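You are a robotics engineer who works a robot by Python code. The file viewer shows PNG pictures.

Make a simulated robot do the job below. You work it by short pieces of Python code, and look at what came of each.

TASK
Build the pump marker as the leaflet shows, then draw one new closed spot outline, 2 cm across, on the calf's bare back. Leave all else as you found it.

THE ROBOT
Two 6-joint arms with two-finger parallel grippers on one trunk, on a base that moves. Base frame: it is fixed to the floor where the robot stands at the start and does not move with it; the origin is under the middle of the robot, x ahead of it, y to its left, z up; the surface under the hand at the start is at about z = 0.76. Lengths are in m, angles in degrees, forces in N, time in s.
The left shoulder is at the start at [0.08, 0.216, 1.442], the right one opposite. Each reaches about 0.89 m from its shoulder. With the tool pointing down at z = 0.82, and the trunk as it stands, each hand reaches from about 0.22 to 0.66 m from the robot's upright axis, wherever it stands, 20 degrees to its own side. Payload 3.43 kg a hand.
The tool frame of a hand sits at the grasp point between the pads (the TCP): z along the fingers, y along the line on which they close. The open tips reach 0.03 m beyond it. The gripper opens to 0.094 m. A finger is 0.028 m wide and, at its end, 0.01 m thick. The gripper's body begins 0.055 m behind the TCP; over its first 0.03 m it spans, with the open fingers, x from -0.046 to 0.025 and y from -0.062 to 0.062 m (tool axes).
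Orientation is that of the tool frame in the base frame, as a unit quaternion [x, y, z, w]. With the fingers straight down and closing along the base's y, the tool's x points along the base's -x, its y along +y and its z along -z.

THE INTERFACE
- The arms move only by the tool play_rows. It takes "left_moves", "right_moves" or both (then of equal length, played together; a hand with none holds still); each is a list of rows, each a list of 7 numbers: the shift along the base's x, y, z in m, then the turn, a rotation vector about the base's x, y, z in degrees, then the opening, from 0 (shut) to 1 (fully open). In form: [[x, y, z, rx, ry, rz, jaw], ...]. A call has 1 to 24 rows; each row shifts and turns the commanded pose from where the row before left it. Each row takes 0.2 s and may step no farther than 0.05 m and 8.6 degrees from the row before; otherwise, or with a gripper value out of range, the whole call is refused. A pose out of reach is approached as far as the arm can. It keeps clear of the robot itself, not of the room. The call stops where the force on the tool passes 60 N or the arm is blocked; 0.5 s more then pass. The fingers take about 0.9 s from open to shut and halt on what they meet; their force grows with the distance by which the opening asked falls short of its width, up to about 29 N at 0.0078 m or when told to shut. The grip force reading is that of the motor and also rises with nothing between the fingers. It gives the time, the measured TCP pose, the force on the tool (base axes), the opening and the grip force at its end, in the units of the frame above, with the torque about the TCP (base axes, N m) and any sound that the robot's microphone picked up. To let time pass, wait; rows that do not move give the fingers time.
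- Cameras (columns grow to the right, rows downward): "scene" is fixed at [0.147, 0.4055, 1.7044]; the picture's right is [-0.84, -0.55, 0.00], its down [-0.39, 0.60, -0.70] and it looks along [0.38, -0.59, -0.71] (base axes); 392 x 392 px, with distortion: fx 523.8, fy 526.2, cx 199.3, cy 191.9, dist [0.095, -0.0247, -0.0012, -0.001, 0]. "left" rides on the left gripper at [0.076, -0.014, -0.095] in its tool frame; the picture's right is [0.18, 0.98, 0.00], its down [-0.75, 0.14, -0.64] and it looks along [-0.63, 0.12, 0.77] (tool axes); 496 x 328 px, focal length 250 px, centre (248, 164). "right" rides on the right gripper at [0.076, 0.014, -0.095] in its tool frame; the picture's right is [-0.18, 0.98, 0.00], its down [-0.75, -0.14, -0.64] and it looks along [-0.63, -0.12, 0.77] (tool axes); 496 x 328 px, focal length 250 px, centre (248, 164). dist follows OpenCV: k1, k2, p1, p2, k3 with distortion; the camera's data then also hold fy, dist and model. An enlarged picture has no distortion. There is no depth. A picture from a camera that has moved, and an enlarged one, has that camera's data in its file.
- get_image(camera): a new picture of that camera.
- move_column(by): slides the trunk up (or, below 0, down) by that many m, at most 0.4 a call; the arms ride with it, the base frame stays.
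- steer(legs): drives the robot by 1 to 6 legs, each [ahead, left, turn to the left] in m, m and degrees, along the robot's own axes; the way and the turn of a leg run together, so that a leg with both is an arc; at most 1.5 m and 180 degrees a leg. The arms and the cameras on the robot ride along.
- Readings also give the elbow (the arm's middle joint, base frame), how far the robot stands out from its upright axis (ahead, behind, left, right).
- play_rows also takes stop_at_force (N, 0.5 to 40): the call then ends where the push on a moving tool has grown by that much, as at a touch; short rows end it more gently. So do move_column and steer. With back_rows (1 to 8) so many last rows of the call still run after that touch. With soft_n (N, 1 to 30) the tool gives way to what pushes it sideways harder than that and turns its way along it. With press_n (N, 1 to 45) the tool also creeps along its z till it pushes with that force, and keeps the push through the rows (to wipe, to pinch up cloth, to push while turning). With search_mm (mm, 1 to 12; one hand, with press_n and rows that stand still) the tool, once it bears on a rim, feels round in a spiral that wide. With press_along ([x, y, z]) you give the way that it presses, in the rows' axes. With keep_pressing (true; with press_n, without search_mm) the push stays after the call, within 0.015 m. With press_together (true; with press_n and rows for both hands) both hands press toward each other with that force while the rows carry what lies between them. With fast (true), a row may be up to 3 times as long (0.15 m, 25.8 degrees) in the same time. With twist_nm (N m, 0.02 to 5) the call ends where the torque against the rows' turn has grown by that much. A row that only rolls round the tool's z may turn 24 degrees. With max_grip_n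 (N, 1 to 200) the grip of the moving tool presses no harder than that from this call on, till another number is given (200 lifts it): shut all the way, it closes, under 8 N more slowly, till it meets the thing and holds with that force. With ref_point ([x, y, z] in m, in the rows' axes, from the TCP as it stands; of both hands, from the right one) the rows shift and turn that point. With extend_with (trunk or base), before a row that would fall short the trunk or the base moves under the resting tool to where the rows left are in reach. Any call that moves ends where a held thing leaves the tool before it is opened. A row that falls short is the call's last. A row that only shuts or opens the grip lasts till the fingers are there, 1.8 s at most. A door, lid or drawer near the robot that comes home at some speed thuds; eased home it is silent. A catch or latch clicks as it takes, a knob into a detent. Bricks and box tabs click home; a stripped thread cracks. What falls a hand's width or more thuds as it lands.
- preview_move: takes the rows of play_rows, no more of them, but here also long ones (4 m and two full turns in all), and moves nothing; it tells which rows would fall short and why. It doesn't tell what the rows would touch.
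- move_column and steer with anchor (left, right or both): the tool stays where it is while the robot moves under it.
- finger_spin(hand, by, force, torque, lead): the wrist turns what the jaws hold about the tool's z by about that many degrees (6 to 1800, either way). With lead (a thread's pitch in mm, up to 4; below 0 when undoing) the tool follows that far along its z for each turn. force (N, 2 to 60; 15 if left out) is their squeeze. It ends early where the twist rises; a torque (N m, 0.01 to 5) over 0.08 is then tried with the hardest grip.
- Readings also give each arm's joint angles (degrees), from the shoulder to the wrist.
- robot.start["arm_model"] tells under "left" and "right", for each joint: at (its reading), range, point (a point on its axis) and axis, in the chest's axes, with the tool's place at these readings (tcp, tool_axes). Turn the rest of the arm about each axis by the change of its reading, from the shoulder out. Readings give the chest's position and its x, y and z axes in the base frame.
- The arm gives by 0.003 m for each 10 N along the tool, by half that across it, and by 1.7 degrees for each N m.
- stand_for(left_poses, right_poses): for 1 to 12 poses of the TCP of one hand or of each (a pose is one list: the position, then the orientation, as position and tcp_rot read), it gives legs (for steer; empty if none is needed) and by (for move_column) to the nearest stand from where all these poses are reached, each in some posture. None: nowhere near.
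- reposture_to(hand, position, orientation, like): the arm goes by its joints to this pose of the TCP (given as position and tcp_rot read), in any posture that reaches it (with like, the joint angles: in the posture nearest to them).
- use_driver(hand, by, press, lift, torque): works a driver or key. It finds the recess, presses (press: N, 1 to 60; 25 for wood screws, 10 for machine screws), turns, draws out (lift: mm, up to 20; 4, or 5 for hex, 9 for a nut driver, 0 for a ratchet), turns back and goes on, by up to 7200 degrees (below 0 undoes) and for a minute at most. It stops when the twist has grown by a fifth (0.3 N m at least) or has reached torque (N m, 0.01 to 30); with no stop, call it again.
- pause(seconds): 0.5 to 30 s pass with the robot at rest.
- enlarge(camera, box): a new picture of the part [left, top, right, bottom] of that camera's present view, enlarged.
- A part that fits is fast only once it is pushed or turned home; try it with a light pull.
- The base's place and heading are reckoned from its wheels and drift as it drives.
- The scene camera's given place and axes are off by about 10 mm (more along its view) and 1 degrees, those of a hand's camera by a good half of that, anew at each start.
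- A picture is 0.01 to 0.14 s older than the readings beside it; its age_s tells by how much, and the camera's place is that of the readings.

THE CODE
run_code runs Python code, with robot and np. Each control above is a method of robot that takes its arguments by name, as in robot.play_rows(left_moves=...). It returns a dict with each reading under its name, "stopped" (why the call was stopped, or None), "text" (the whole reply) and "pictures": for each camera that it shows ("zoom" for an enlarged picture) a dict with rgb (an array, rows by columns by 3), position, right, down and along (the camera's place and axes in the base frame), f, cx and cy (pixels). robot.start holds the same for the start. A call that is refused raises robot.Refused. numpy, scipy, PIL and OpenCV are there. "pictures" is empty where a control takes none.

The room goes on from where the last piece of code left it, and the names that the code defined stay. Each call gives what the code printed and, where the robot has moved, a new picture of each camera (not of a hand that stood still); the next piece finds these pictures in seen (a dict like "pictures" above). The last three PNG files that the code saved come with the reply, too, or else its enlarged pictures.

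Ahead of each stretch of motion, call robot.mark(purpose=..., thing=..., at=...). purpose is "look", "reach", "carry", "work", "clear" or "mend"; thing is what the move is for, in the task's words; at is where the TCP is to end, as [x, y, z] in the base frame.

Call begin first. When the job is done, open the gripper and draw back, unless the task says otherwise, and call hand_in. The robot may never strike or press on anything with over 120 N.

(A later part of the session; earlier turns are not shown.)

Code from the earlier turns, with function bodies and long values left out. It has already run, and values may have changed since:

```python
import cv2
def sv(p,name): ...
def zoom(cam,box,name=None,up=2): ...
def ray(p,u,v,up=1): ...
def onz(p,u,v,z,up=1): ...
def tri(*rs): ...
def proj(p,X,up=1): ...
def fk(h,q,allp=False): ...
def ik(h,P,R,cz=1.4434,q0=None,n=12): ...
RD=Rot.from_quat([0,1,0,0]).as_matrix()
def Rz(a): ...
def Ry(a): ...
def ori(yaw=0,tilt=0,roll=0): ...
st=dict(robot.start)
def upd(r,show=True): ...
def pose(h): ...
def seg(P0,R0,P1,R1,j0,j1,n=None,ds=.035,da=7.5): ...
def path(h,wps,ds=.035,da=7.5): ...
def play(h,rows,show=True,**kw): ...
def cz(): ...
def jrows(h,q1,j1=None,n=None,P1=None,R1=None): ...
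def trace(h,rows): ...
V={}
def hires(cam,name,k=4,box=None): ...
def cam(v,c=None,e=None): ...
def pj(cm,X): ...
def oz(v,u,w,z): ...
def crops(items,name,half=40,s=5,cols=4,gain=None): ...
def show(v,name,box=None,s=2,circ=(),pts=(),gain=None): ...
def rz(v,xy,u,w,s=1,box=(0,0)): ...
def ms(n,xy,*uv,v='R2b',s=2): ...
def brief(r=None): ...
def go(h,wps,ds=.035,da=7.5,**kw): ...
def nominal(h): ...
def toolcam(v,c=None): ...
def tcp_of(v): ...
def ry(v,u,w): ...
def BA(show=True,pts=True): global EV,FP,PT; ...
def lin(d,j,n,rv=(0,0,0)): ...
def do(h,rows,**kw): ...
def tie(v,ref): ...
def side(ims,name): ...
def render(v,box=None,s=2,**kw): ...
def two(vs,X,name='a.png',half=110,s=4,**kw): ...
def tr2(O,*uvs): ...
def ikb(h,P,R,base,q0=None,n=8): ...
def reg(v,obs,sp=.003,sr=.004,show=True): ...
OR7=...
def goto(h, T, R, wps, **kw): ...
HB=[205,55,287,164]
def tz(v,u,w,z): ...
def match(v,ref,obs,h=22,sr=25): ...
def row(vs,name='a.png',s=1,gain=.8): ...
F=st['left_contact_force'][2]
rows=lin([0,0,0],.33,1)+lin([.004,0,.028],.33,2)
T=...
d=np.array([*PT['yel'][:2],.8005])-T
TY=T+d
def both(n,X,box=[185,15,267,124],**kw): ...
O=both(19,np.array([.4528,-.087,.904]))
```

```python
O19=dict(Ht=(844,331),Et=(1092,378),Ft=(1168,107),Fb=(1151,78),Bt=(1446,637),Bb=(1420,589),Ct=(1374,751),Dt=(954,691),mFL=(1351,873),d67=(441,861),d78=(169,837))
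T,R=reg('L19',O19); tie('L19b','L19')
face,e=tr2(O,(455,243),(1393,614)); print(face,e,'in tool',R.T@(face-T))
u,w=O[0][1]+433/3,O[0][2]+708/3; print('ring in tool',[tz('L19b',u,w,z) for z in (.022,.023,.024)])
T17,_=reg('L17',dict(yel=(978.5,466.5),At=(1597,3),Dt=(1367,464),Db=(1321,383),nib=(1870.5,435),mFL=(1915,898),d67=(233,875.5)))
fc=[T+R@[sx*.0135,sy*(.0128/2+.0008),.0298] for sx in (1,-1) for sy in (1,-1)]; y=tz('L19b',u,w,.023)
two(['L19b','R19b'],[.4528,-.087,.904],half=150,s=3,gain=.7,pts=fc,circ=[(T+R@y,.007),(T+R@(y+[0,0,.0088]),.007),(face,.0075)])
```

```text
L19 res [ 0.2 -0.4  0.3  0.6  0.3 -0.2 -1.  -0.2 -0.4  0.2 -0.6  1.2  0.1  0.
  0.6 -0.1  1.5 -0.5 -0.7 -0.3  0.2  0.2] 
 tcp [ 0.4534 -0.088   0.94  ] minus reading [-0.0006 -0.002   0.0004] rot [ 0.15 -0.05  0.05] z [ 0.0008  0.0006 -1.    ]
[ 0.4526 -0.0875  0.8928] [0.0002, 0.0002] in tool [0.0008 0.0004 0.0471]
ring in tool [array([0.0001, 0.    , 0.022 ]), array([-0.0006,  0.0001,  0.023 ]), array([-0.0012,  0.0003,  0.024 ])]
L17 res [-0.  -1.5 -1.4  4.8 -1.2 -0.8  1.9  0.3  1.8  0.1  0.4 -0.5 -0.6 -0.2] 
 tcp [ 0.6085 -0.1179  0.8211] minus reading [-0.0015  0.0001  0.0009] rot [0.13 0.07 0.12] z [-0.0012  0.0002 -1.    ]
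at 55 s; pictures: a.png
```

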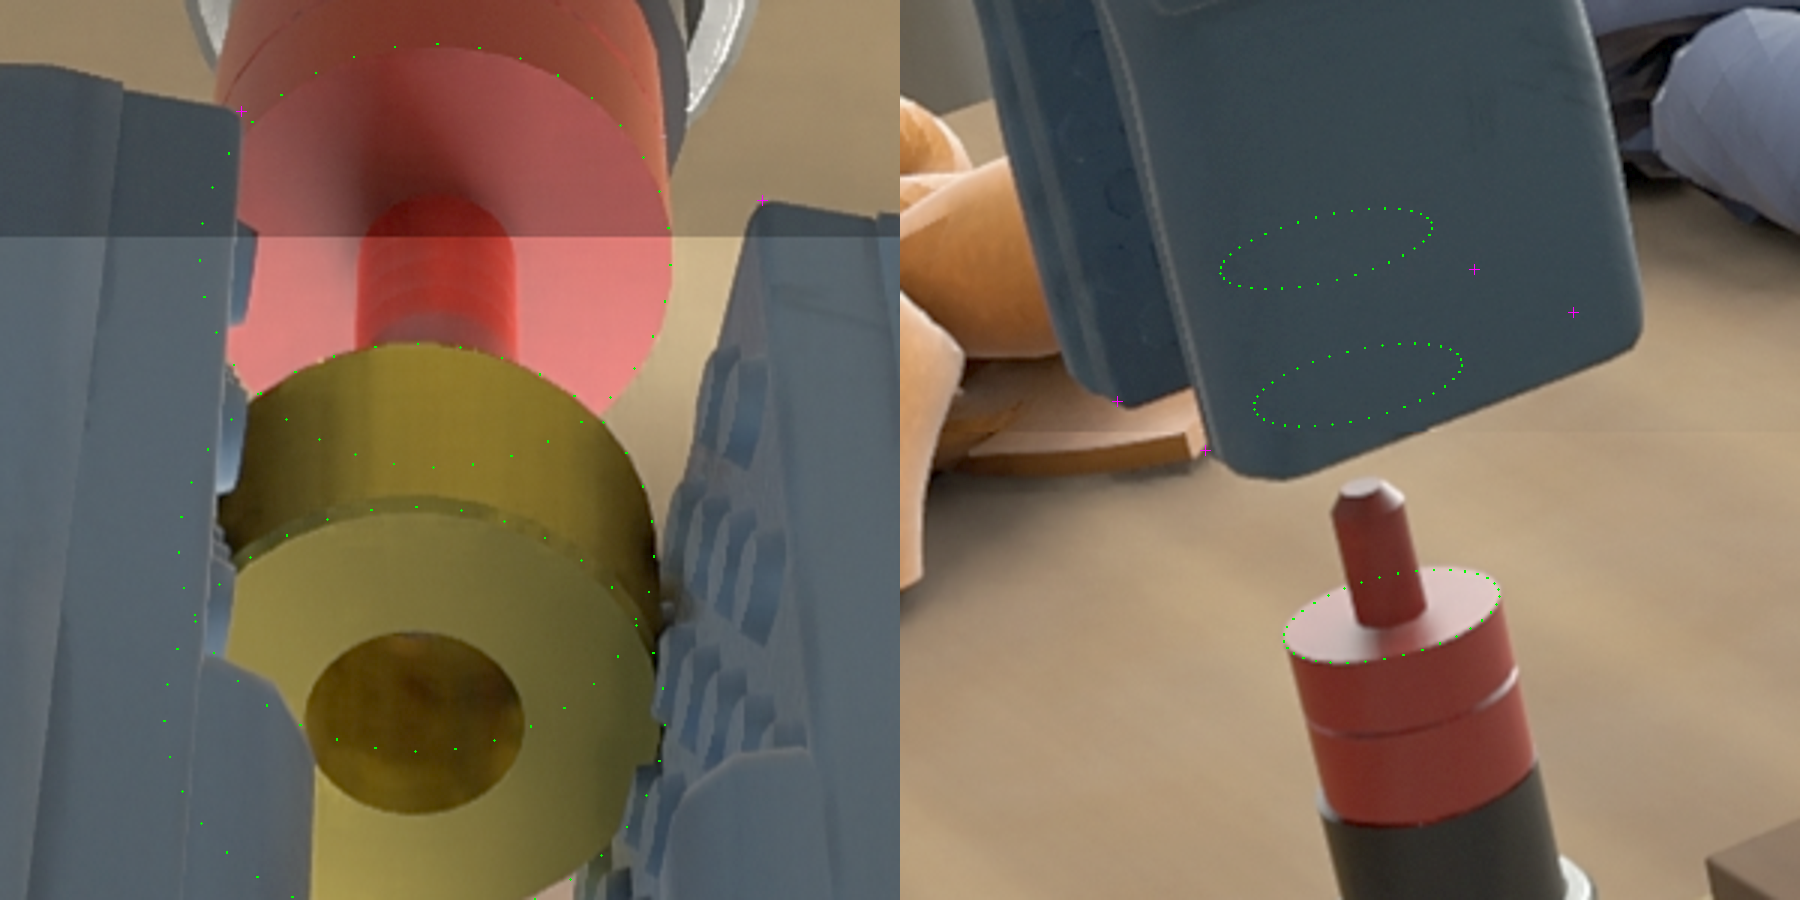

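```python
z0=pose('left')[0][2]
do('left',lin([-.0014,.0007,-.003],0,1)+lin([0,0,-.010],0,7)+lin([0,0,-.007],0,7),stop_at_force=6)
print('sunk',z0-pose('left')[0][2])
hires('left','L20',k=6,box=HB); hires('right','R20',k=6,box=[185,15,267,124]); row(['L19b','L20','R20'],s=1.3)
```

```text
left [ 0.4534 -0.0852  0.933 ] z [ 0.    -0.002 -1.   ] y [ 0.     1.    -0.002] F [0.5, 0.3, 2.6] T [-0.01, 0.02, 0.03] w 0.0128 g 11.4 [-9.1, -5.3, 0.0, 112.8, 0.0, -107.5, 39.3]
right [ 0.3736 -0.2843  0.9194] z [ 0.5095  0.8605 -0.0003] y [ 0.86  -0.509  0.006] F [-0.8, -0.6, -0.2] T [-0.01, -0.01, 0.0] w 0.0938 g 0.1 [6.0, 5.4, 0.0, 60.1, 87.6, -95.2, 65.0]
cz 1.442 t 56.8 stopped stopped in row 9 (left hand): the force on the tool changed by as much as was asked; the commanded pose now lies on the row's line, as far along as the tool got
  > stopped in row 9 (left hand): the force on the tool changed by as much as was asked; the commanded pose now lies on the row's line, as far along as the tool got
sunk 0.006599999999999939
at 57 s; pictures: scene, left, a.png
```

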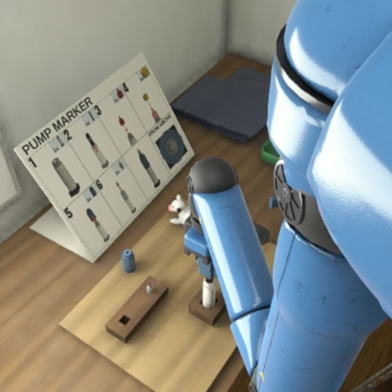

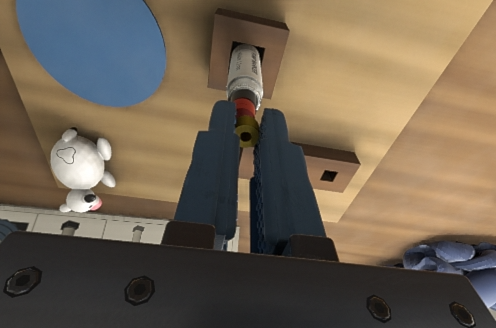

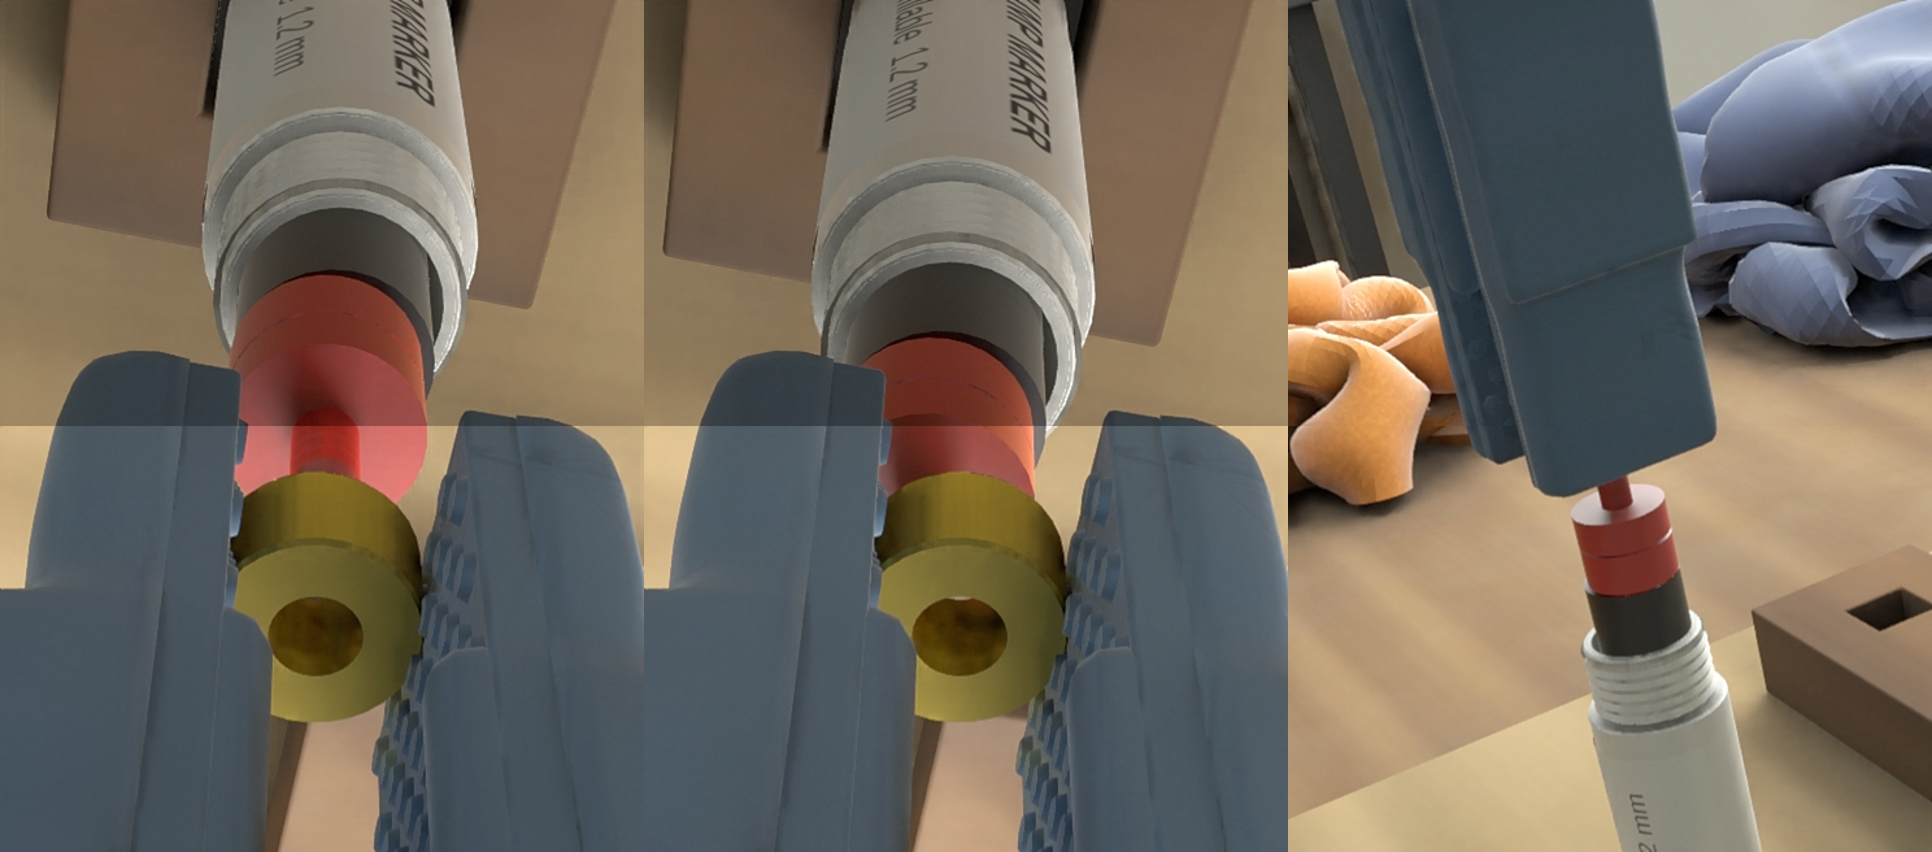

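```python
O=both(21,np.array([.4528,-.087,.898]))
def autoreg(v,ref,obs,sr=25,**kw):
    # landmarks found by template matching round their predicted places
    out={}; a=cv2.cvtColor(V[ref]['rgb'],cv2.COLOR_RGB2GRAY).astype(np.float32); b=cv2.cvtColor(V[v]['rgb'],cv2.COLOR_RGB2GRAY).astype(np.float32); h=14
    for n,(u,w) in obs.items():
        i,j=int(u),int(w); I,J=pj(cam(v),PT[n]).astype(int)
        if min(I,J)<h+sr or min(i,j)<h or J+h+sr>b.shape[0] or I+h+sr>b.shape[1]: continue
        m=cv2.matchTemplate(b[J-h-sr:J+h+sr,I-h-sr:I+h+sr],a[j-h:j+h,i-h:i+h],cv2.TM_CCOEFF_NORMED); _,mx,_,(x,y)=cv2.minMaxLoc(m)
        if mx>.9 and 0<x<2*sr and 0<y<2*sr:
            sx=.5*(m[y,x-1]-m[y,x+1])/(m[y,x-1]-2*mx+m[y,x+1]); sy=.5*(m[y-1,x]-m[y+1,x])/(m[y-1,x]-2*mx+m[y+1,x]); out[n]=(I+u-i+x+sx-sr,J+w-j+y+sy-sr)
    return reg(v,out,**kw)
T,R=autoreg('L21','L19',O19); tie('L21b','L21')
fc=[T+R@[sx*.0135,sy*(.0128/2+.0008),.0298] for sx in (1,-1) for sy in (1,-1)]; print('ring bottom',T+R@(y+[0,0,.0088]),face)
two(['L21b','R21b'],[.4528,-.087,.898],half=150,s=3,gain=.7,pts=fc,circ=[(T+R@(y+[0,0,.0088]),.007),(face,.0075)])
```

```text
L21 res [ 0.4 -0.4  0.5  0.8  0.4 -0.1 -0.4 -0.3 -0.3  0.2 -0.9  0.7  0.2  0.1
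 -7.3 -1.2  1.6 -0.3  0.2  0.4] 
 tcp [ 0.4518 -0.0858  0.9325] minus reading [-0.0016 -0.0006 -0.0005] rot [0.14 0.03 0.09] z [-0.0004  0.0004 -1.    ]
ring bottom [ 0.4524 -0.0856  0.9007] [ 0.4526 -0.0875  0.8928]
at 57 s; pictures: b.png, a.png
```

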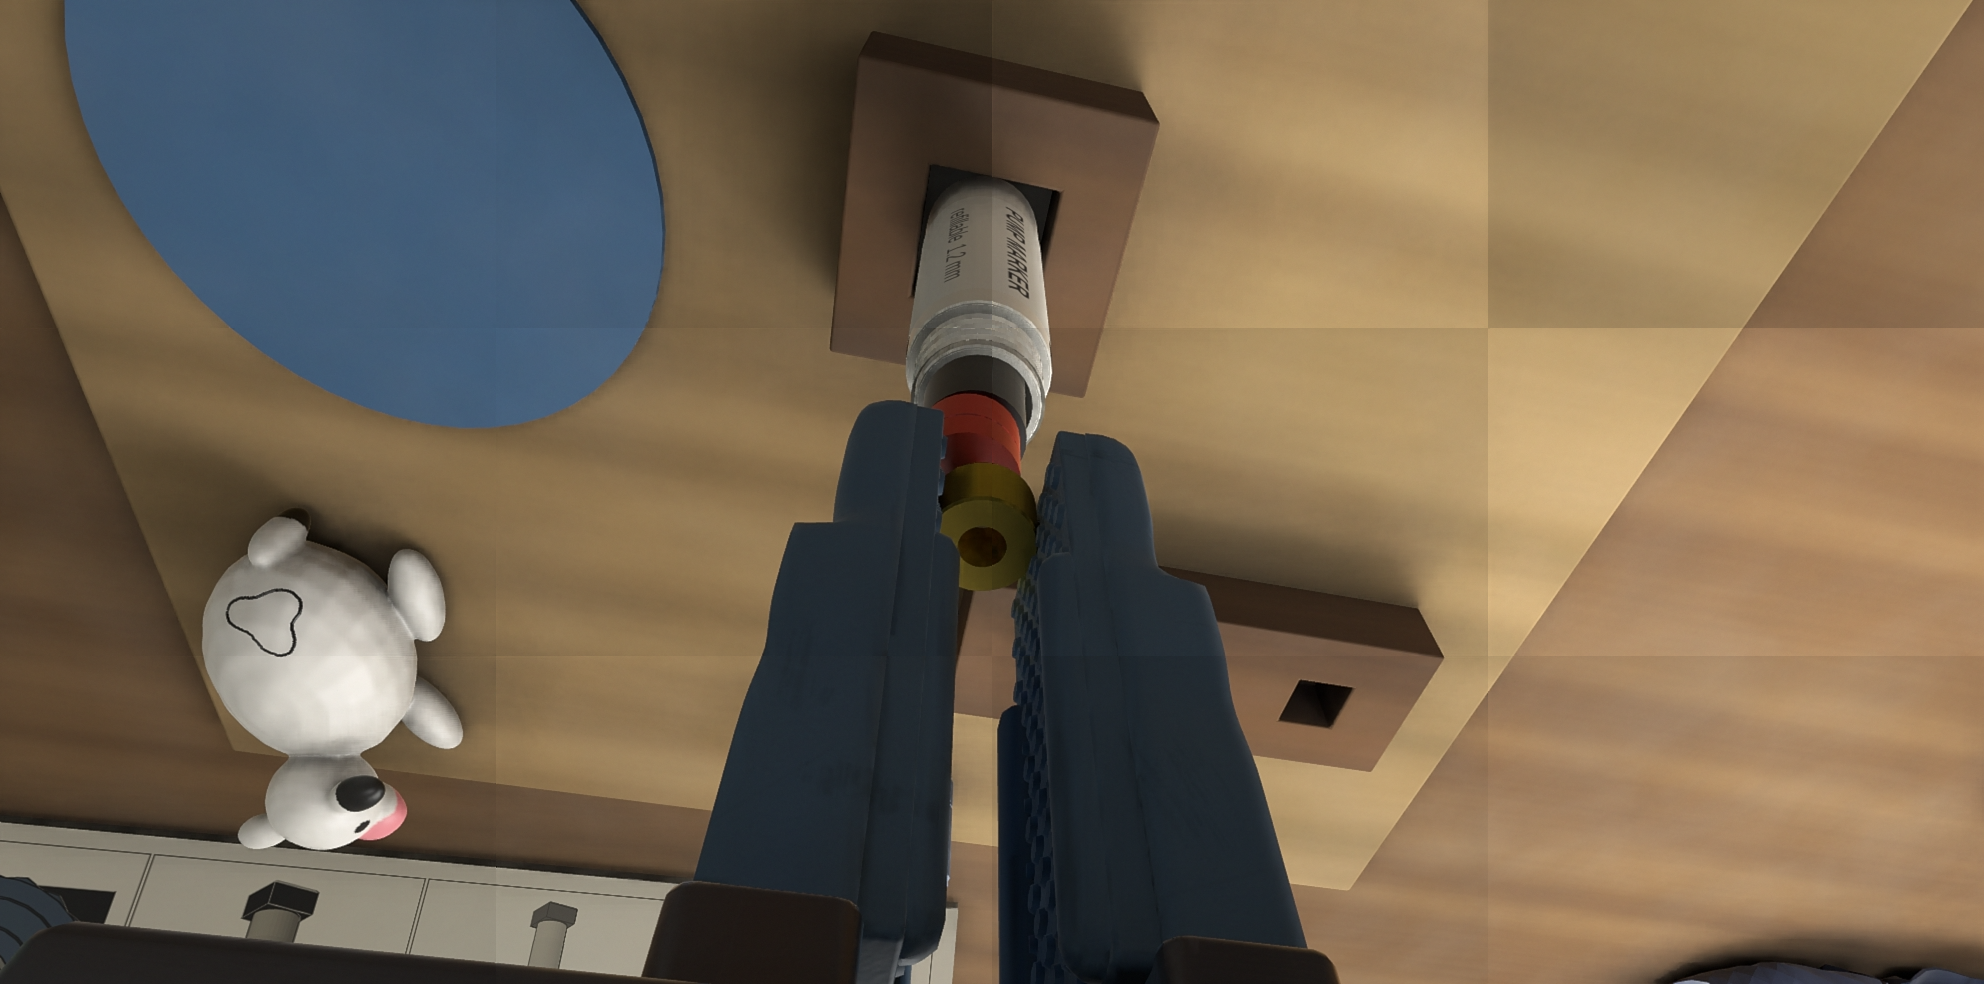

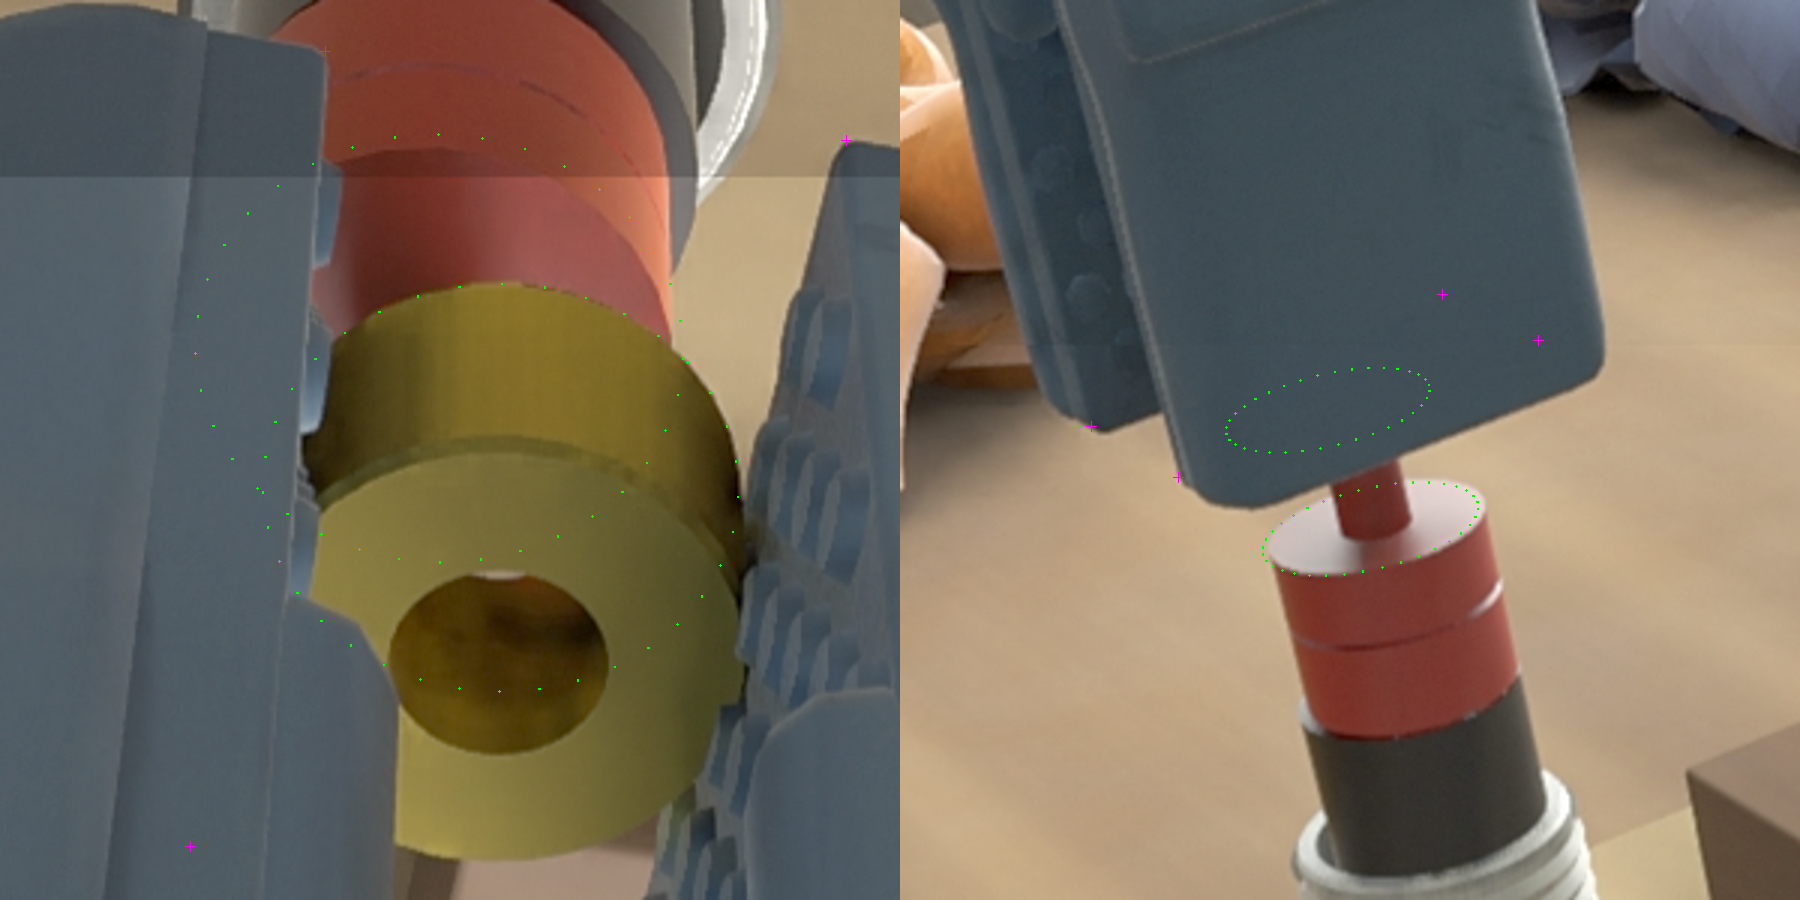

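```python
robot.mark(purpose='mend',thing='yellow ring',at=[.4528,-.087,.934])
do('left',lin([0,0,.0025],0,1)+lin([.0004,-.0014,0],0,1))
def chk(n,ref,obs,X,part,tgt,w):
    global O,T,R
    both(n,np.array(X)); T,R=autoreg(f'L{n}',ref,obs); tie(f'L{n}b',f'L{n}')
    fc=[T+R@[sx*.0135,sy*(w/2+.0008),.0298] for sx in (1,-1) for sy in (1,-1)]; print('part',T+R@part[0],'target',tgt[0],'diff',tgt[0]-T-R@part[0])
    import os; os.remove('b.png')
    O=two([f'L{n}b',f'R{n}b'],X,half=150,s=3,gain=.7,pts=fc,circ=[(T+R@part[0],part[1]),tgt])
chk(22,'L19',O19,[.4528,-.087,.898],(y+[0,0,.0088],.007),(face,.0075),.0128)
```

```text
left [ 0.453  -0.0859  0.9356] z [ 0.    -0.002 -1.   ] y [ 0.     1.    -0.002] F [-0.3, -0.8, -0.6] T [-0.01, 0.01, -0.05] w 0.0128 g 11.4 [-9.1, -5.1, 0.0, 112.9, 0.0, -107.9, 39.4]
right [ 0.3736 -0.2842  0.9194] z [ 0.5074  0.8617 -0.0004] y [ 0.862 -0.507  0.006] F [0.6, -0.2, -0.2] T [-0.01, 0.0, 0.0] w 0.0938 g 0.1 [6.0, 5.4, 0.0, 60.1, 87.6, -95.2, 65.0]
cz 1.442 t 57.5 stopped None
L22 res [ 0.1 -0.4  0.4  0.5  0.6  0.1 -0.5 -0.2 -0.2  0.2 -0.6  0.8  0.2 -0.1
 -4.9 -0.9  1.4 -0.3  0.2  0.3] 
 tcp [ 0.4521 -0.0865  0.9344] minus reading [-0.0009 -0.0006 -0.0012] rot [0.17 0.01 0.07] z [-0.0002  0.0009 -1.    ]
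part [ 0.4527 -0.0863  0.9026] target [ 0.4526 -0.0875  0.8928] diff [-0.     -0.0012 -0.0098]
at 58 s; pictures: scene, a.png
```

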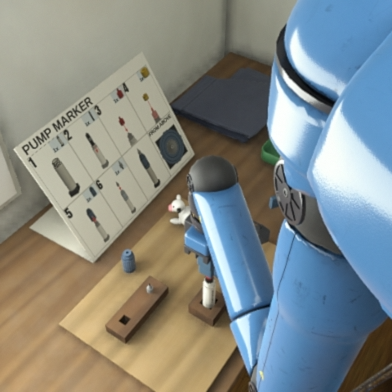

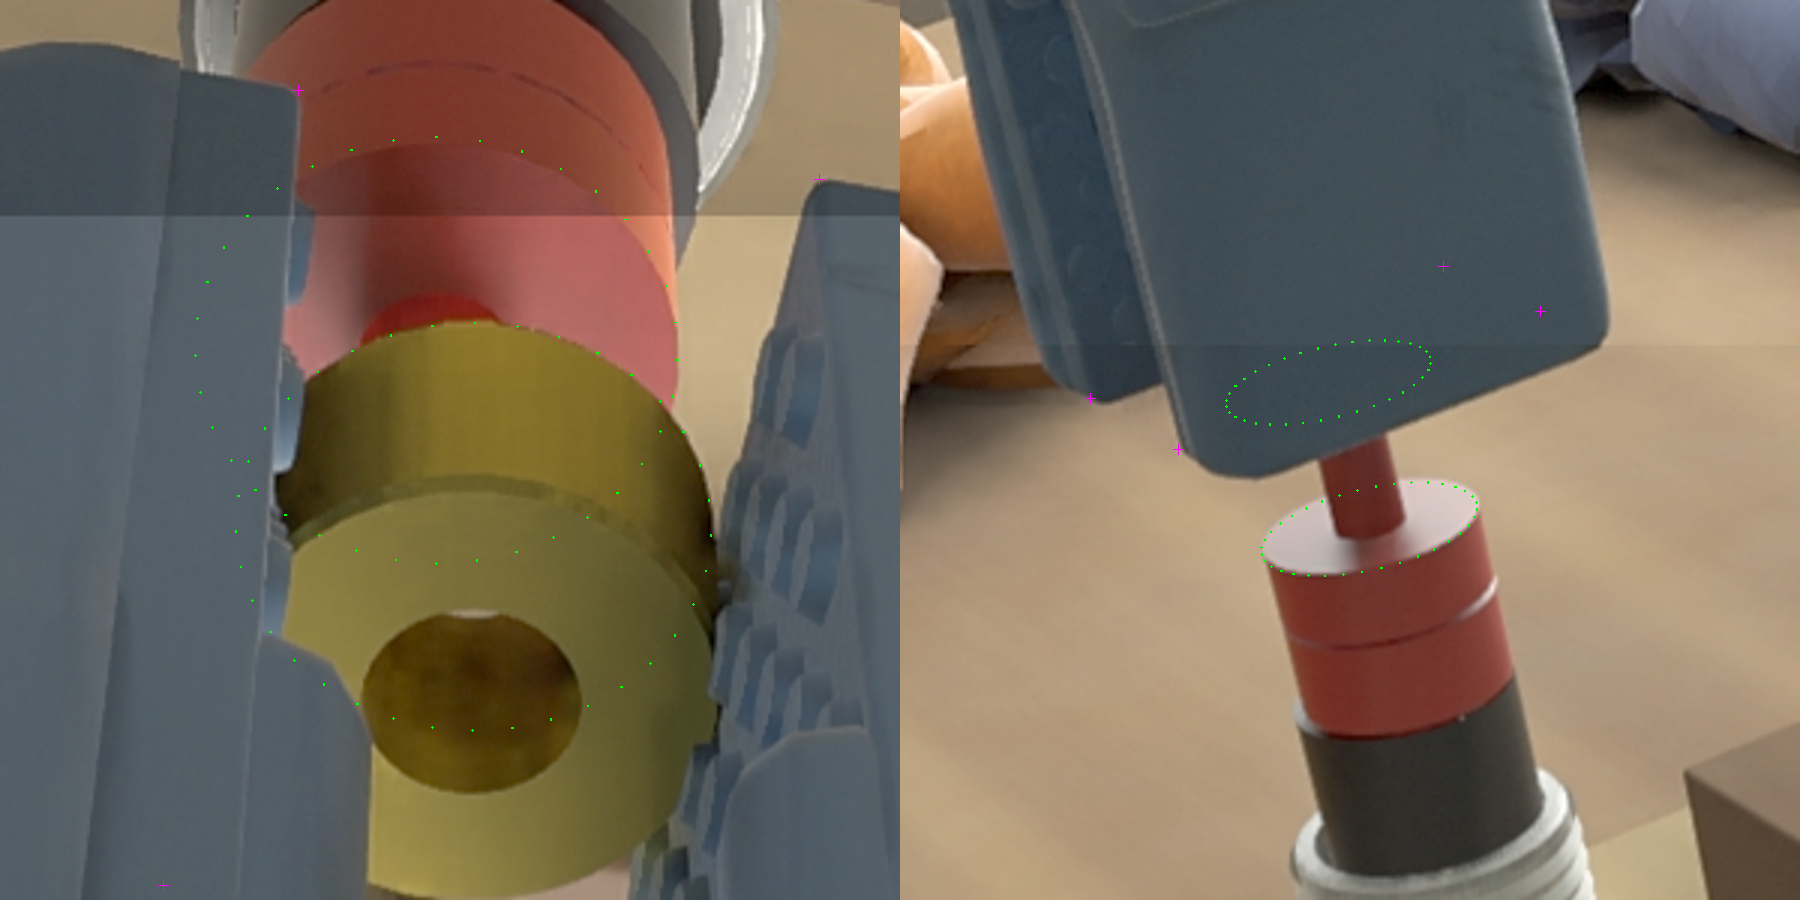

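```python
robot.mark(purpose='carry',thing='yellow ring',at=[.4528,-.087,.925])
z0=pose('left')[0][2]
do('left',lin([0,-.001,0],0,1)+lin([0,0,-.014],0,14),stop_at_force=6)
print('sunk',z0-pose('left')[0][2])
chk(23,'L19',O19,[.4528,-.087,.895],(y+[0,0,.0088],.007),(face,.0075),.0128)
```

```text
left [ 0.4519 -0.0887  0.9326] z [ 0.    -0.002 -1.   ] y [ 0.     1.    -0.002] F [0.4, -0.1, 0.6] T [-0.06, 0.01, 0.01] w 0.0128 g 11.2 [-9.5, -5.1, 0.0, 112.6, 0.0, -107.5, 39.8]
right [ 0.3738 -0.2844  0.9193] z [ 0.5074  0.8617 -0.0004] y [ 0.862 -0.507  0.006] F [-0.5, 0.8, 0.4] T [-0.04, -0.01, -0.01] w 0.0938 g 0.0 [6.0, 5.4, 0.0, 60.1, 87.6, -95.2, 65.0]
cz 1.4423 t 59.4 stopped stopped in row 7 (left hand): the force on the tool changed by as much as was asked; the commanded pose now lies on the row's line, as far along as the tool got
  > stopped in row 7 (left hand): the force on the tool changed by as much as was asked; the commanded pose now lies on the row's line, as far along as the tool got
sunk 0.0030000000000000027
L23 res [ 0.3 -0.4  0.4  0.5  0.  -0.2 -0.9 -0.3 -0.4  0.5 -0.4  1.5 -0.1 -0.2
  1.1  0.   1.2 -0.5 -0.8 -0.2  0.2  0.1] 
 tcp [ 0.4513 -0.0885  0.9326] minus reading [-0.0006  0.0002 -0.    ] rot [0.14 0.01 0.1 ] z [-0.0001  0.0005 -1.    ]
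part [ 0.4519 -0.0884  0.9008] target [ 0.4526 -0.0875  0.8928] diff [ 0.0007  0.0009 -0.0079]
at 59 s; pictures: scene, a.png
```

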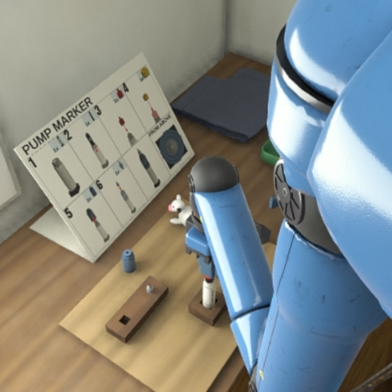

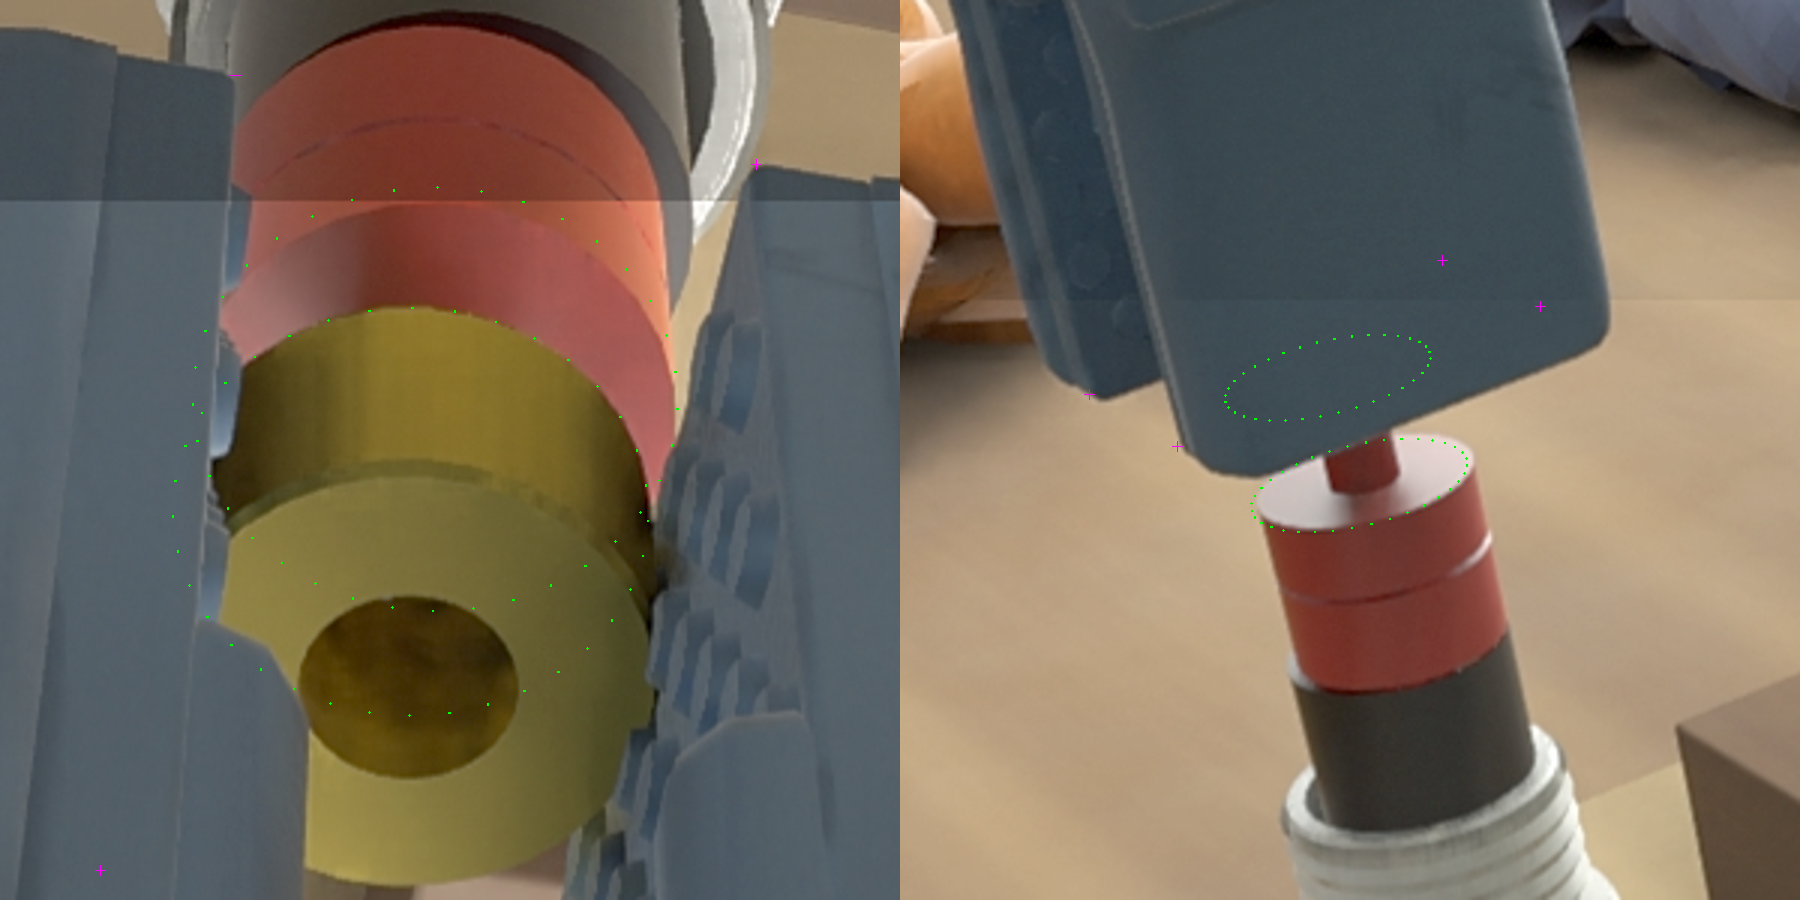

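```python
z0=pose('left')[0][2]
do('left',lin([.001,.0007,0],0,4)+lin([0,0,0],0,6),press_n=3)
print('sunk',z0-pose('left')[0][2])
chk(24,'L19',O19,[.4528,-.087,.895],(y+[0,0,.0088],.007),(face,.0075),.0128)
```

```text
left [ 0.4533 -0.0878  0.9322] z [ 0.    -0.002 -1.   ] y [ 0.     1.    -0.002] F [0.0, 0.6, 3.3] T [-0.01, 0.0, 0.02] w 0.0128 g 11.4 [-9.3, -5.1, 0.0, 112.5, 0.0, -107.4, 39.6]
right [ 0.3734 -0.2842  0.9194] z [ 0.5068  0.8621 -0.0005] y [ 0.862 -0.507  0.009] F [-1.2, -0.2, -0.2] T [0.0, -0.02, -0.02] w 0.0938 g 0.1 [6.0, 5.4, 0.0, 60.1, 87.6, -95.2, 65.0]
cz 1.4423 t 61.6 stopped None
sunk 0.00039999999999995595
L24 res [ 0.4 -0.5  0.4  0.6  0.2 -0.4 -1.  -0.3 -0.5  0.4 -0.5  1.7 -0.2  0.
  0.2 -0.2  1.3 -0.4  0.   0.1] 
 tcp [ 0.452  -0.088   0.9325] minus reading [-0.0013 -0.0002  0.0003] rot [ 0.13 -0.02  0.09] z [ 0.0003  0.0002 -1.    ]
part [ 0.4526 -0.0879  0.9007] target [ 0.4526 -0.0875  0.8928] diff [ 0.      0.0004 -0.0078]
at 62 s; pictures: scene, a.png
```

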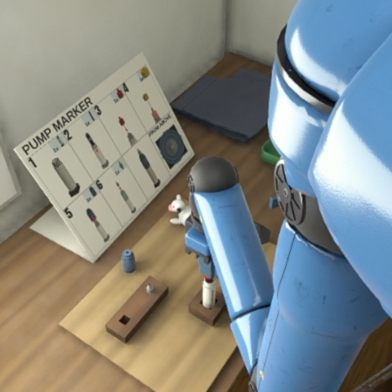

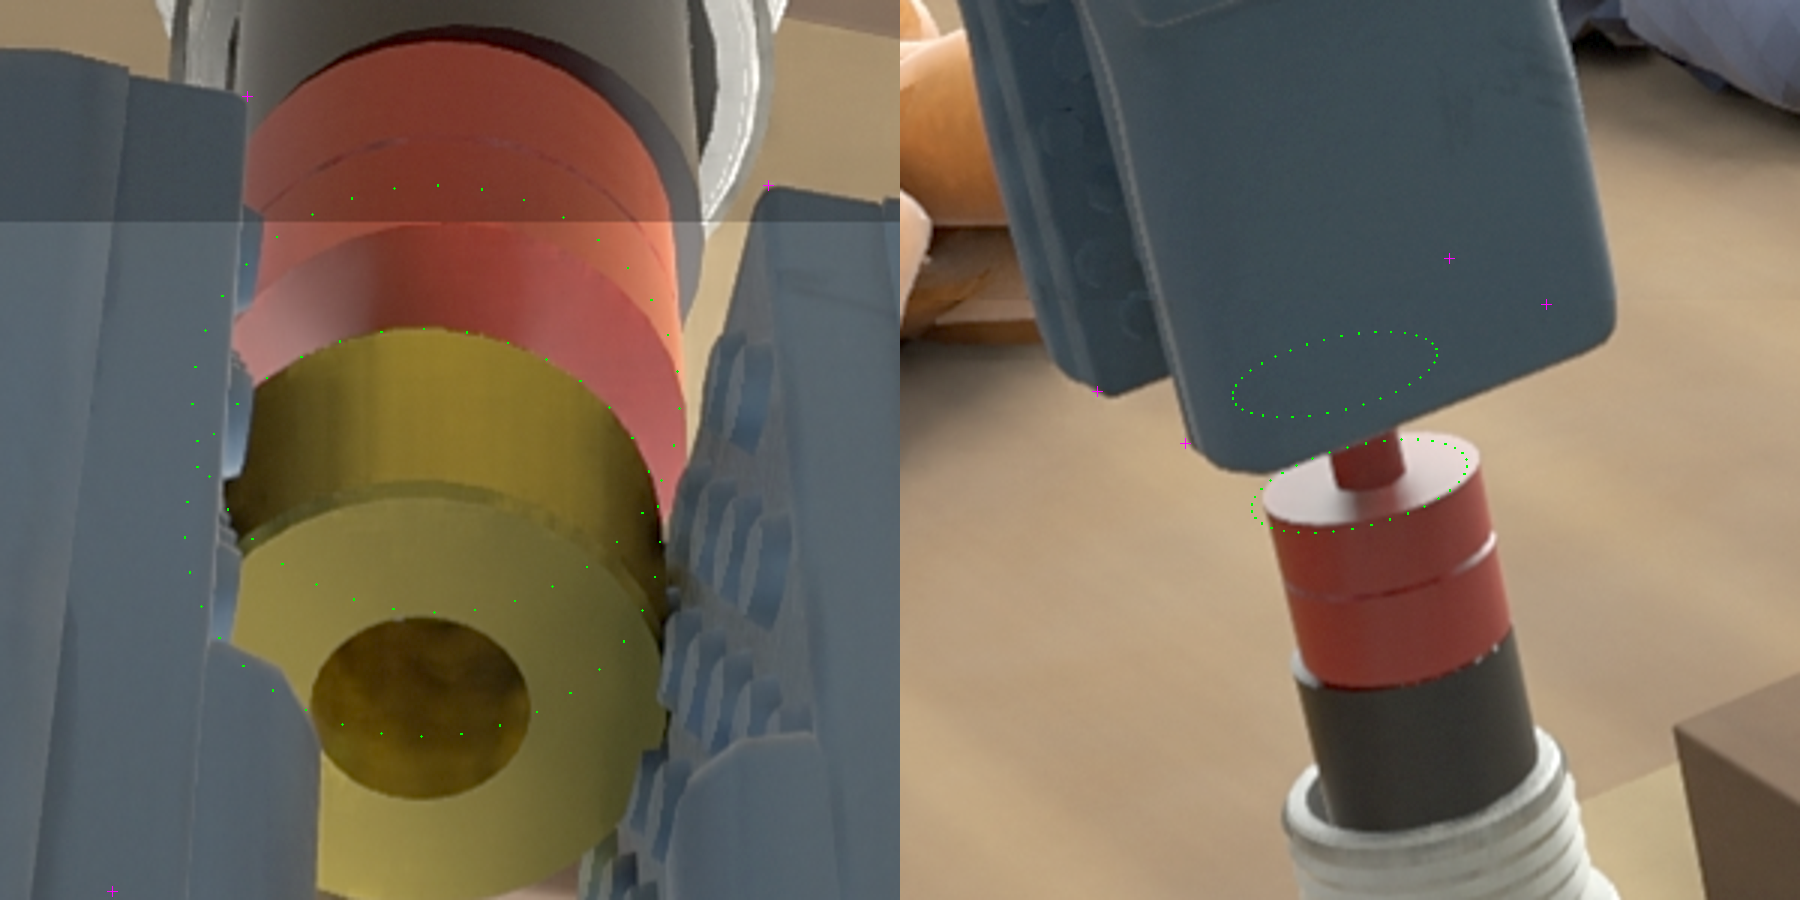

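```python
robot.mark(purpose='mend',thing='yellow ring',at=[.4535,-.087,.934])
y=tz('L19b',u,w,.022); print(y)
do('left',lin([0.0003,0.0002,.003],0,1)+lin([.0005,.0003,0],0,1))
chk(25,'L19',O19,[.4528,-.087,.895],(y+[0,0,.0088],.007),(face,.0075),.0128)
```

```text
[0.0001 0.     0.022 ]
left [ 0.4536 -0.0871  0.9347] z [-0.002 -0.002 -1.   ] y [-0.     1.    -0.002] F [-0.2, -0.2, -1.3] T [-0.02, 0.01, 0.01] w 0.0128 g 11.3 [-9.2, -4.9, 0.0, 112.8, 0.0, -108.0, 39.4]
right [ 0.3737 -0.2843  0.9193] z [ 0.5074  0.8617 -0.0004] y [ 0.862 -0.507  0.006] F [-0.2, 0.6, 0.2] T [-0.03, 0.03, 0.0] w 0.0938 g 0.1 [6.0, 5.4, 0.0, 60.1, 87.6, -95.2, 65.0]
cz 1.4422 t 62.1 stopped None
L25 res [ 0.4 -0.4  0.4  0.9  0.5 -0.6 -0.7  0.2 -0.4  0.3 -0.8  0.5  0.3  0.1
 -1.3 -0.3  1.8 -0.5 -0.6 -0.2  0.4  0.3] 
 tcp [ 0.4529 -0.0875  0.9351] minus reading [-0.0007 -0.0004  0.0004] rot [ 0.15 -0.06  0.07] z [-0.0009  0.0006 -1.    ]
part [ 0.4528 -0.0874  0.9043] target [ 0.4526 -0.0875  0.8928] diff [-0.0002 -0.0001 -0.0114]
at 62 s; pictures: scene, a.png
```

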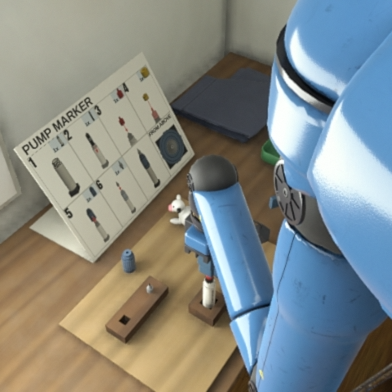

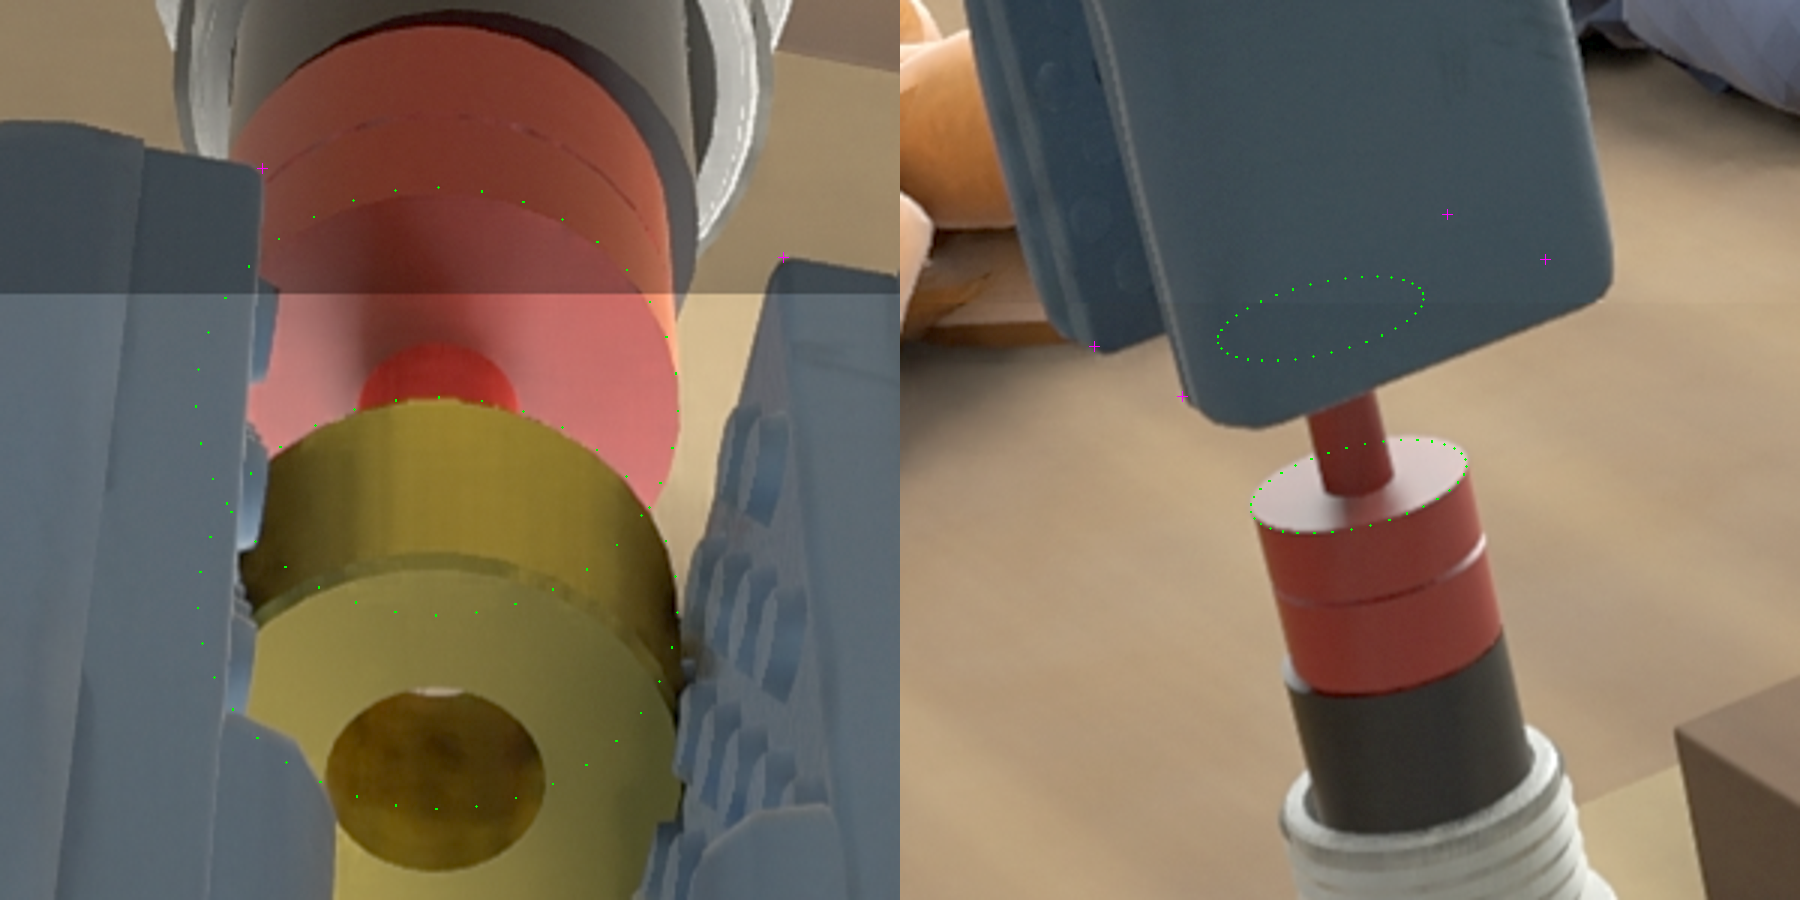

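```python
robot.mark(purpose='carry',thing='yellow ring',at=[.4535,-.087,.924])
z0=pose('left')[0][2]
do('left',lin([0,0,-.009],0,4)+lin([0,0,-.006],0,6),stop_at_force=6)
print('sunk',z0-pose('left')[0][2])
chk(26,'L19',O19,[.4528,-.087,.895],(y+[0,0,.0088],.007),(face,.0075),.0128)
```

```text
left [ 0.4532 -0.0875  0.9234] z [ 0.    -0.002 -1.   ] y [ 0.     1.    -0.002] F [-0.8, 0.1, 0.1] T [-0.01, 0.0, 0.0] w 0.0128 g 11.5 [-9.2, -5.2, 0.0, 111.1, 0.0, -105.9, 39.5]
right [ 0.3736 -0.2843  0.9194] z [0.5101 0.8601 0.0009] y [ 0.86  -0.51   0.007] F [-0.1, 1.2, 0.5] T [0.0, 0.01, 0.0] w 0.0938 g 0.0 [6.0, 5.4, 0.0, 60.1, 87.6, -95.2, 65.0]
cz 1.4423 t 64.6 stopped stopped in row 10 (left hand): the force on the tool changed by as much as was asked; the commanded pose now lies on the row's line, as far along as the tool got
  > stopped in row 10 (left hand): the force on the tool changed by as much as was asked; the commanded pose now lies on the row's line, as far along as the tool got
sunk 0.011299999999999977
L26 res [ 0.4 -0.5  0.5  0.5  0.4 -0.2 -0.9 -0.2 -0.3  0.5 -0.5  1.6 -0.  -0.2
 -0.7 -0.4  1.2 -0.5  0.1  0.2] 
 tcp [ 0.4528 -0.0877  0.9238] minus reading [-0.0004 -0.0002  0.0004] rot [0.15 0.   0.09] z [-0.0001  0.0007 -1.    ]
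part [ 0.4527 -0.0877  0.893 ] target [ 0.4526 -0.0875  0.8928] diff [-0.      0.0002 -0.0002]
at 65 s; pictures: scene, left, a.png
```

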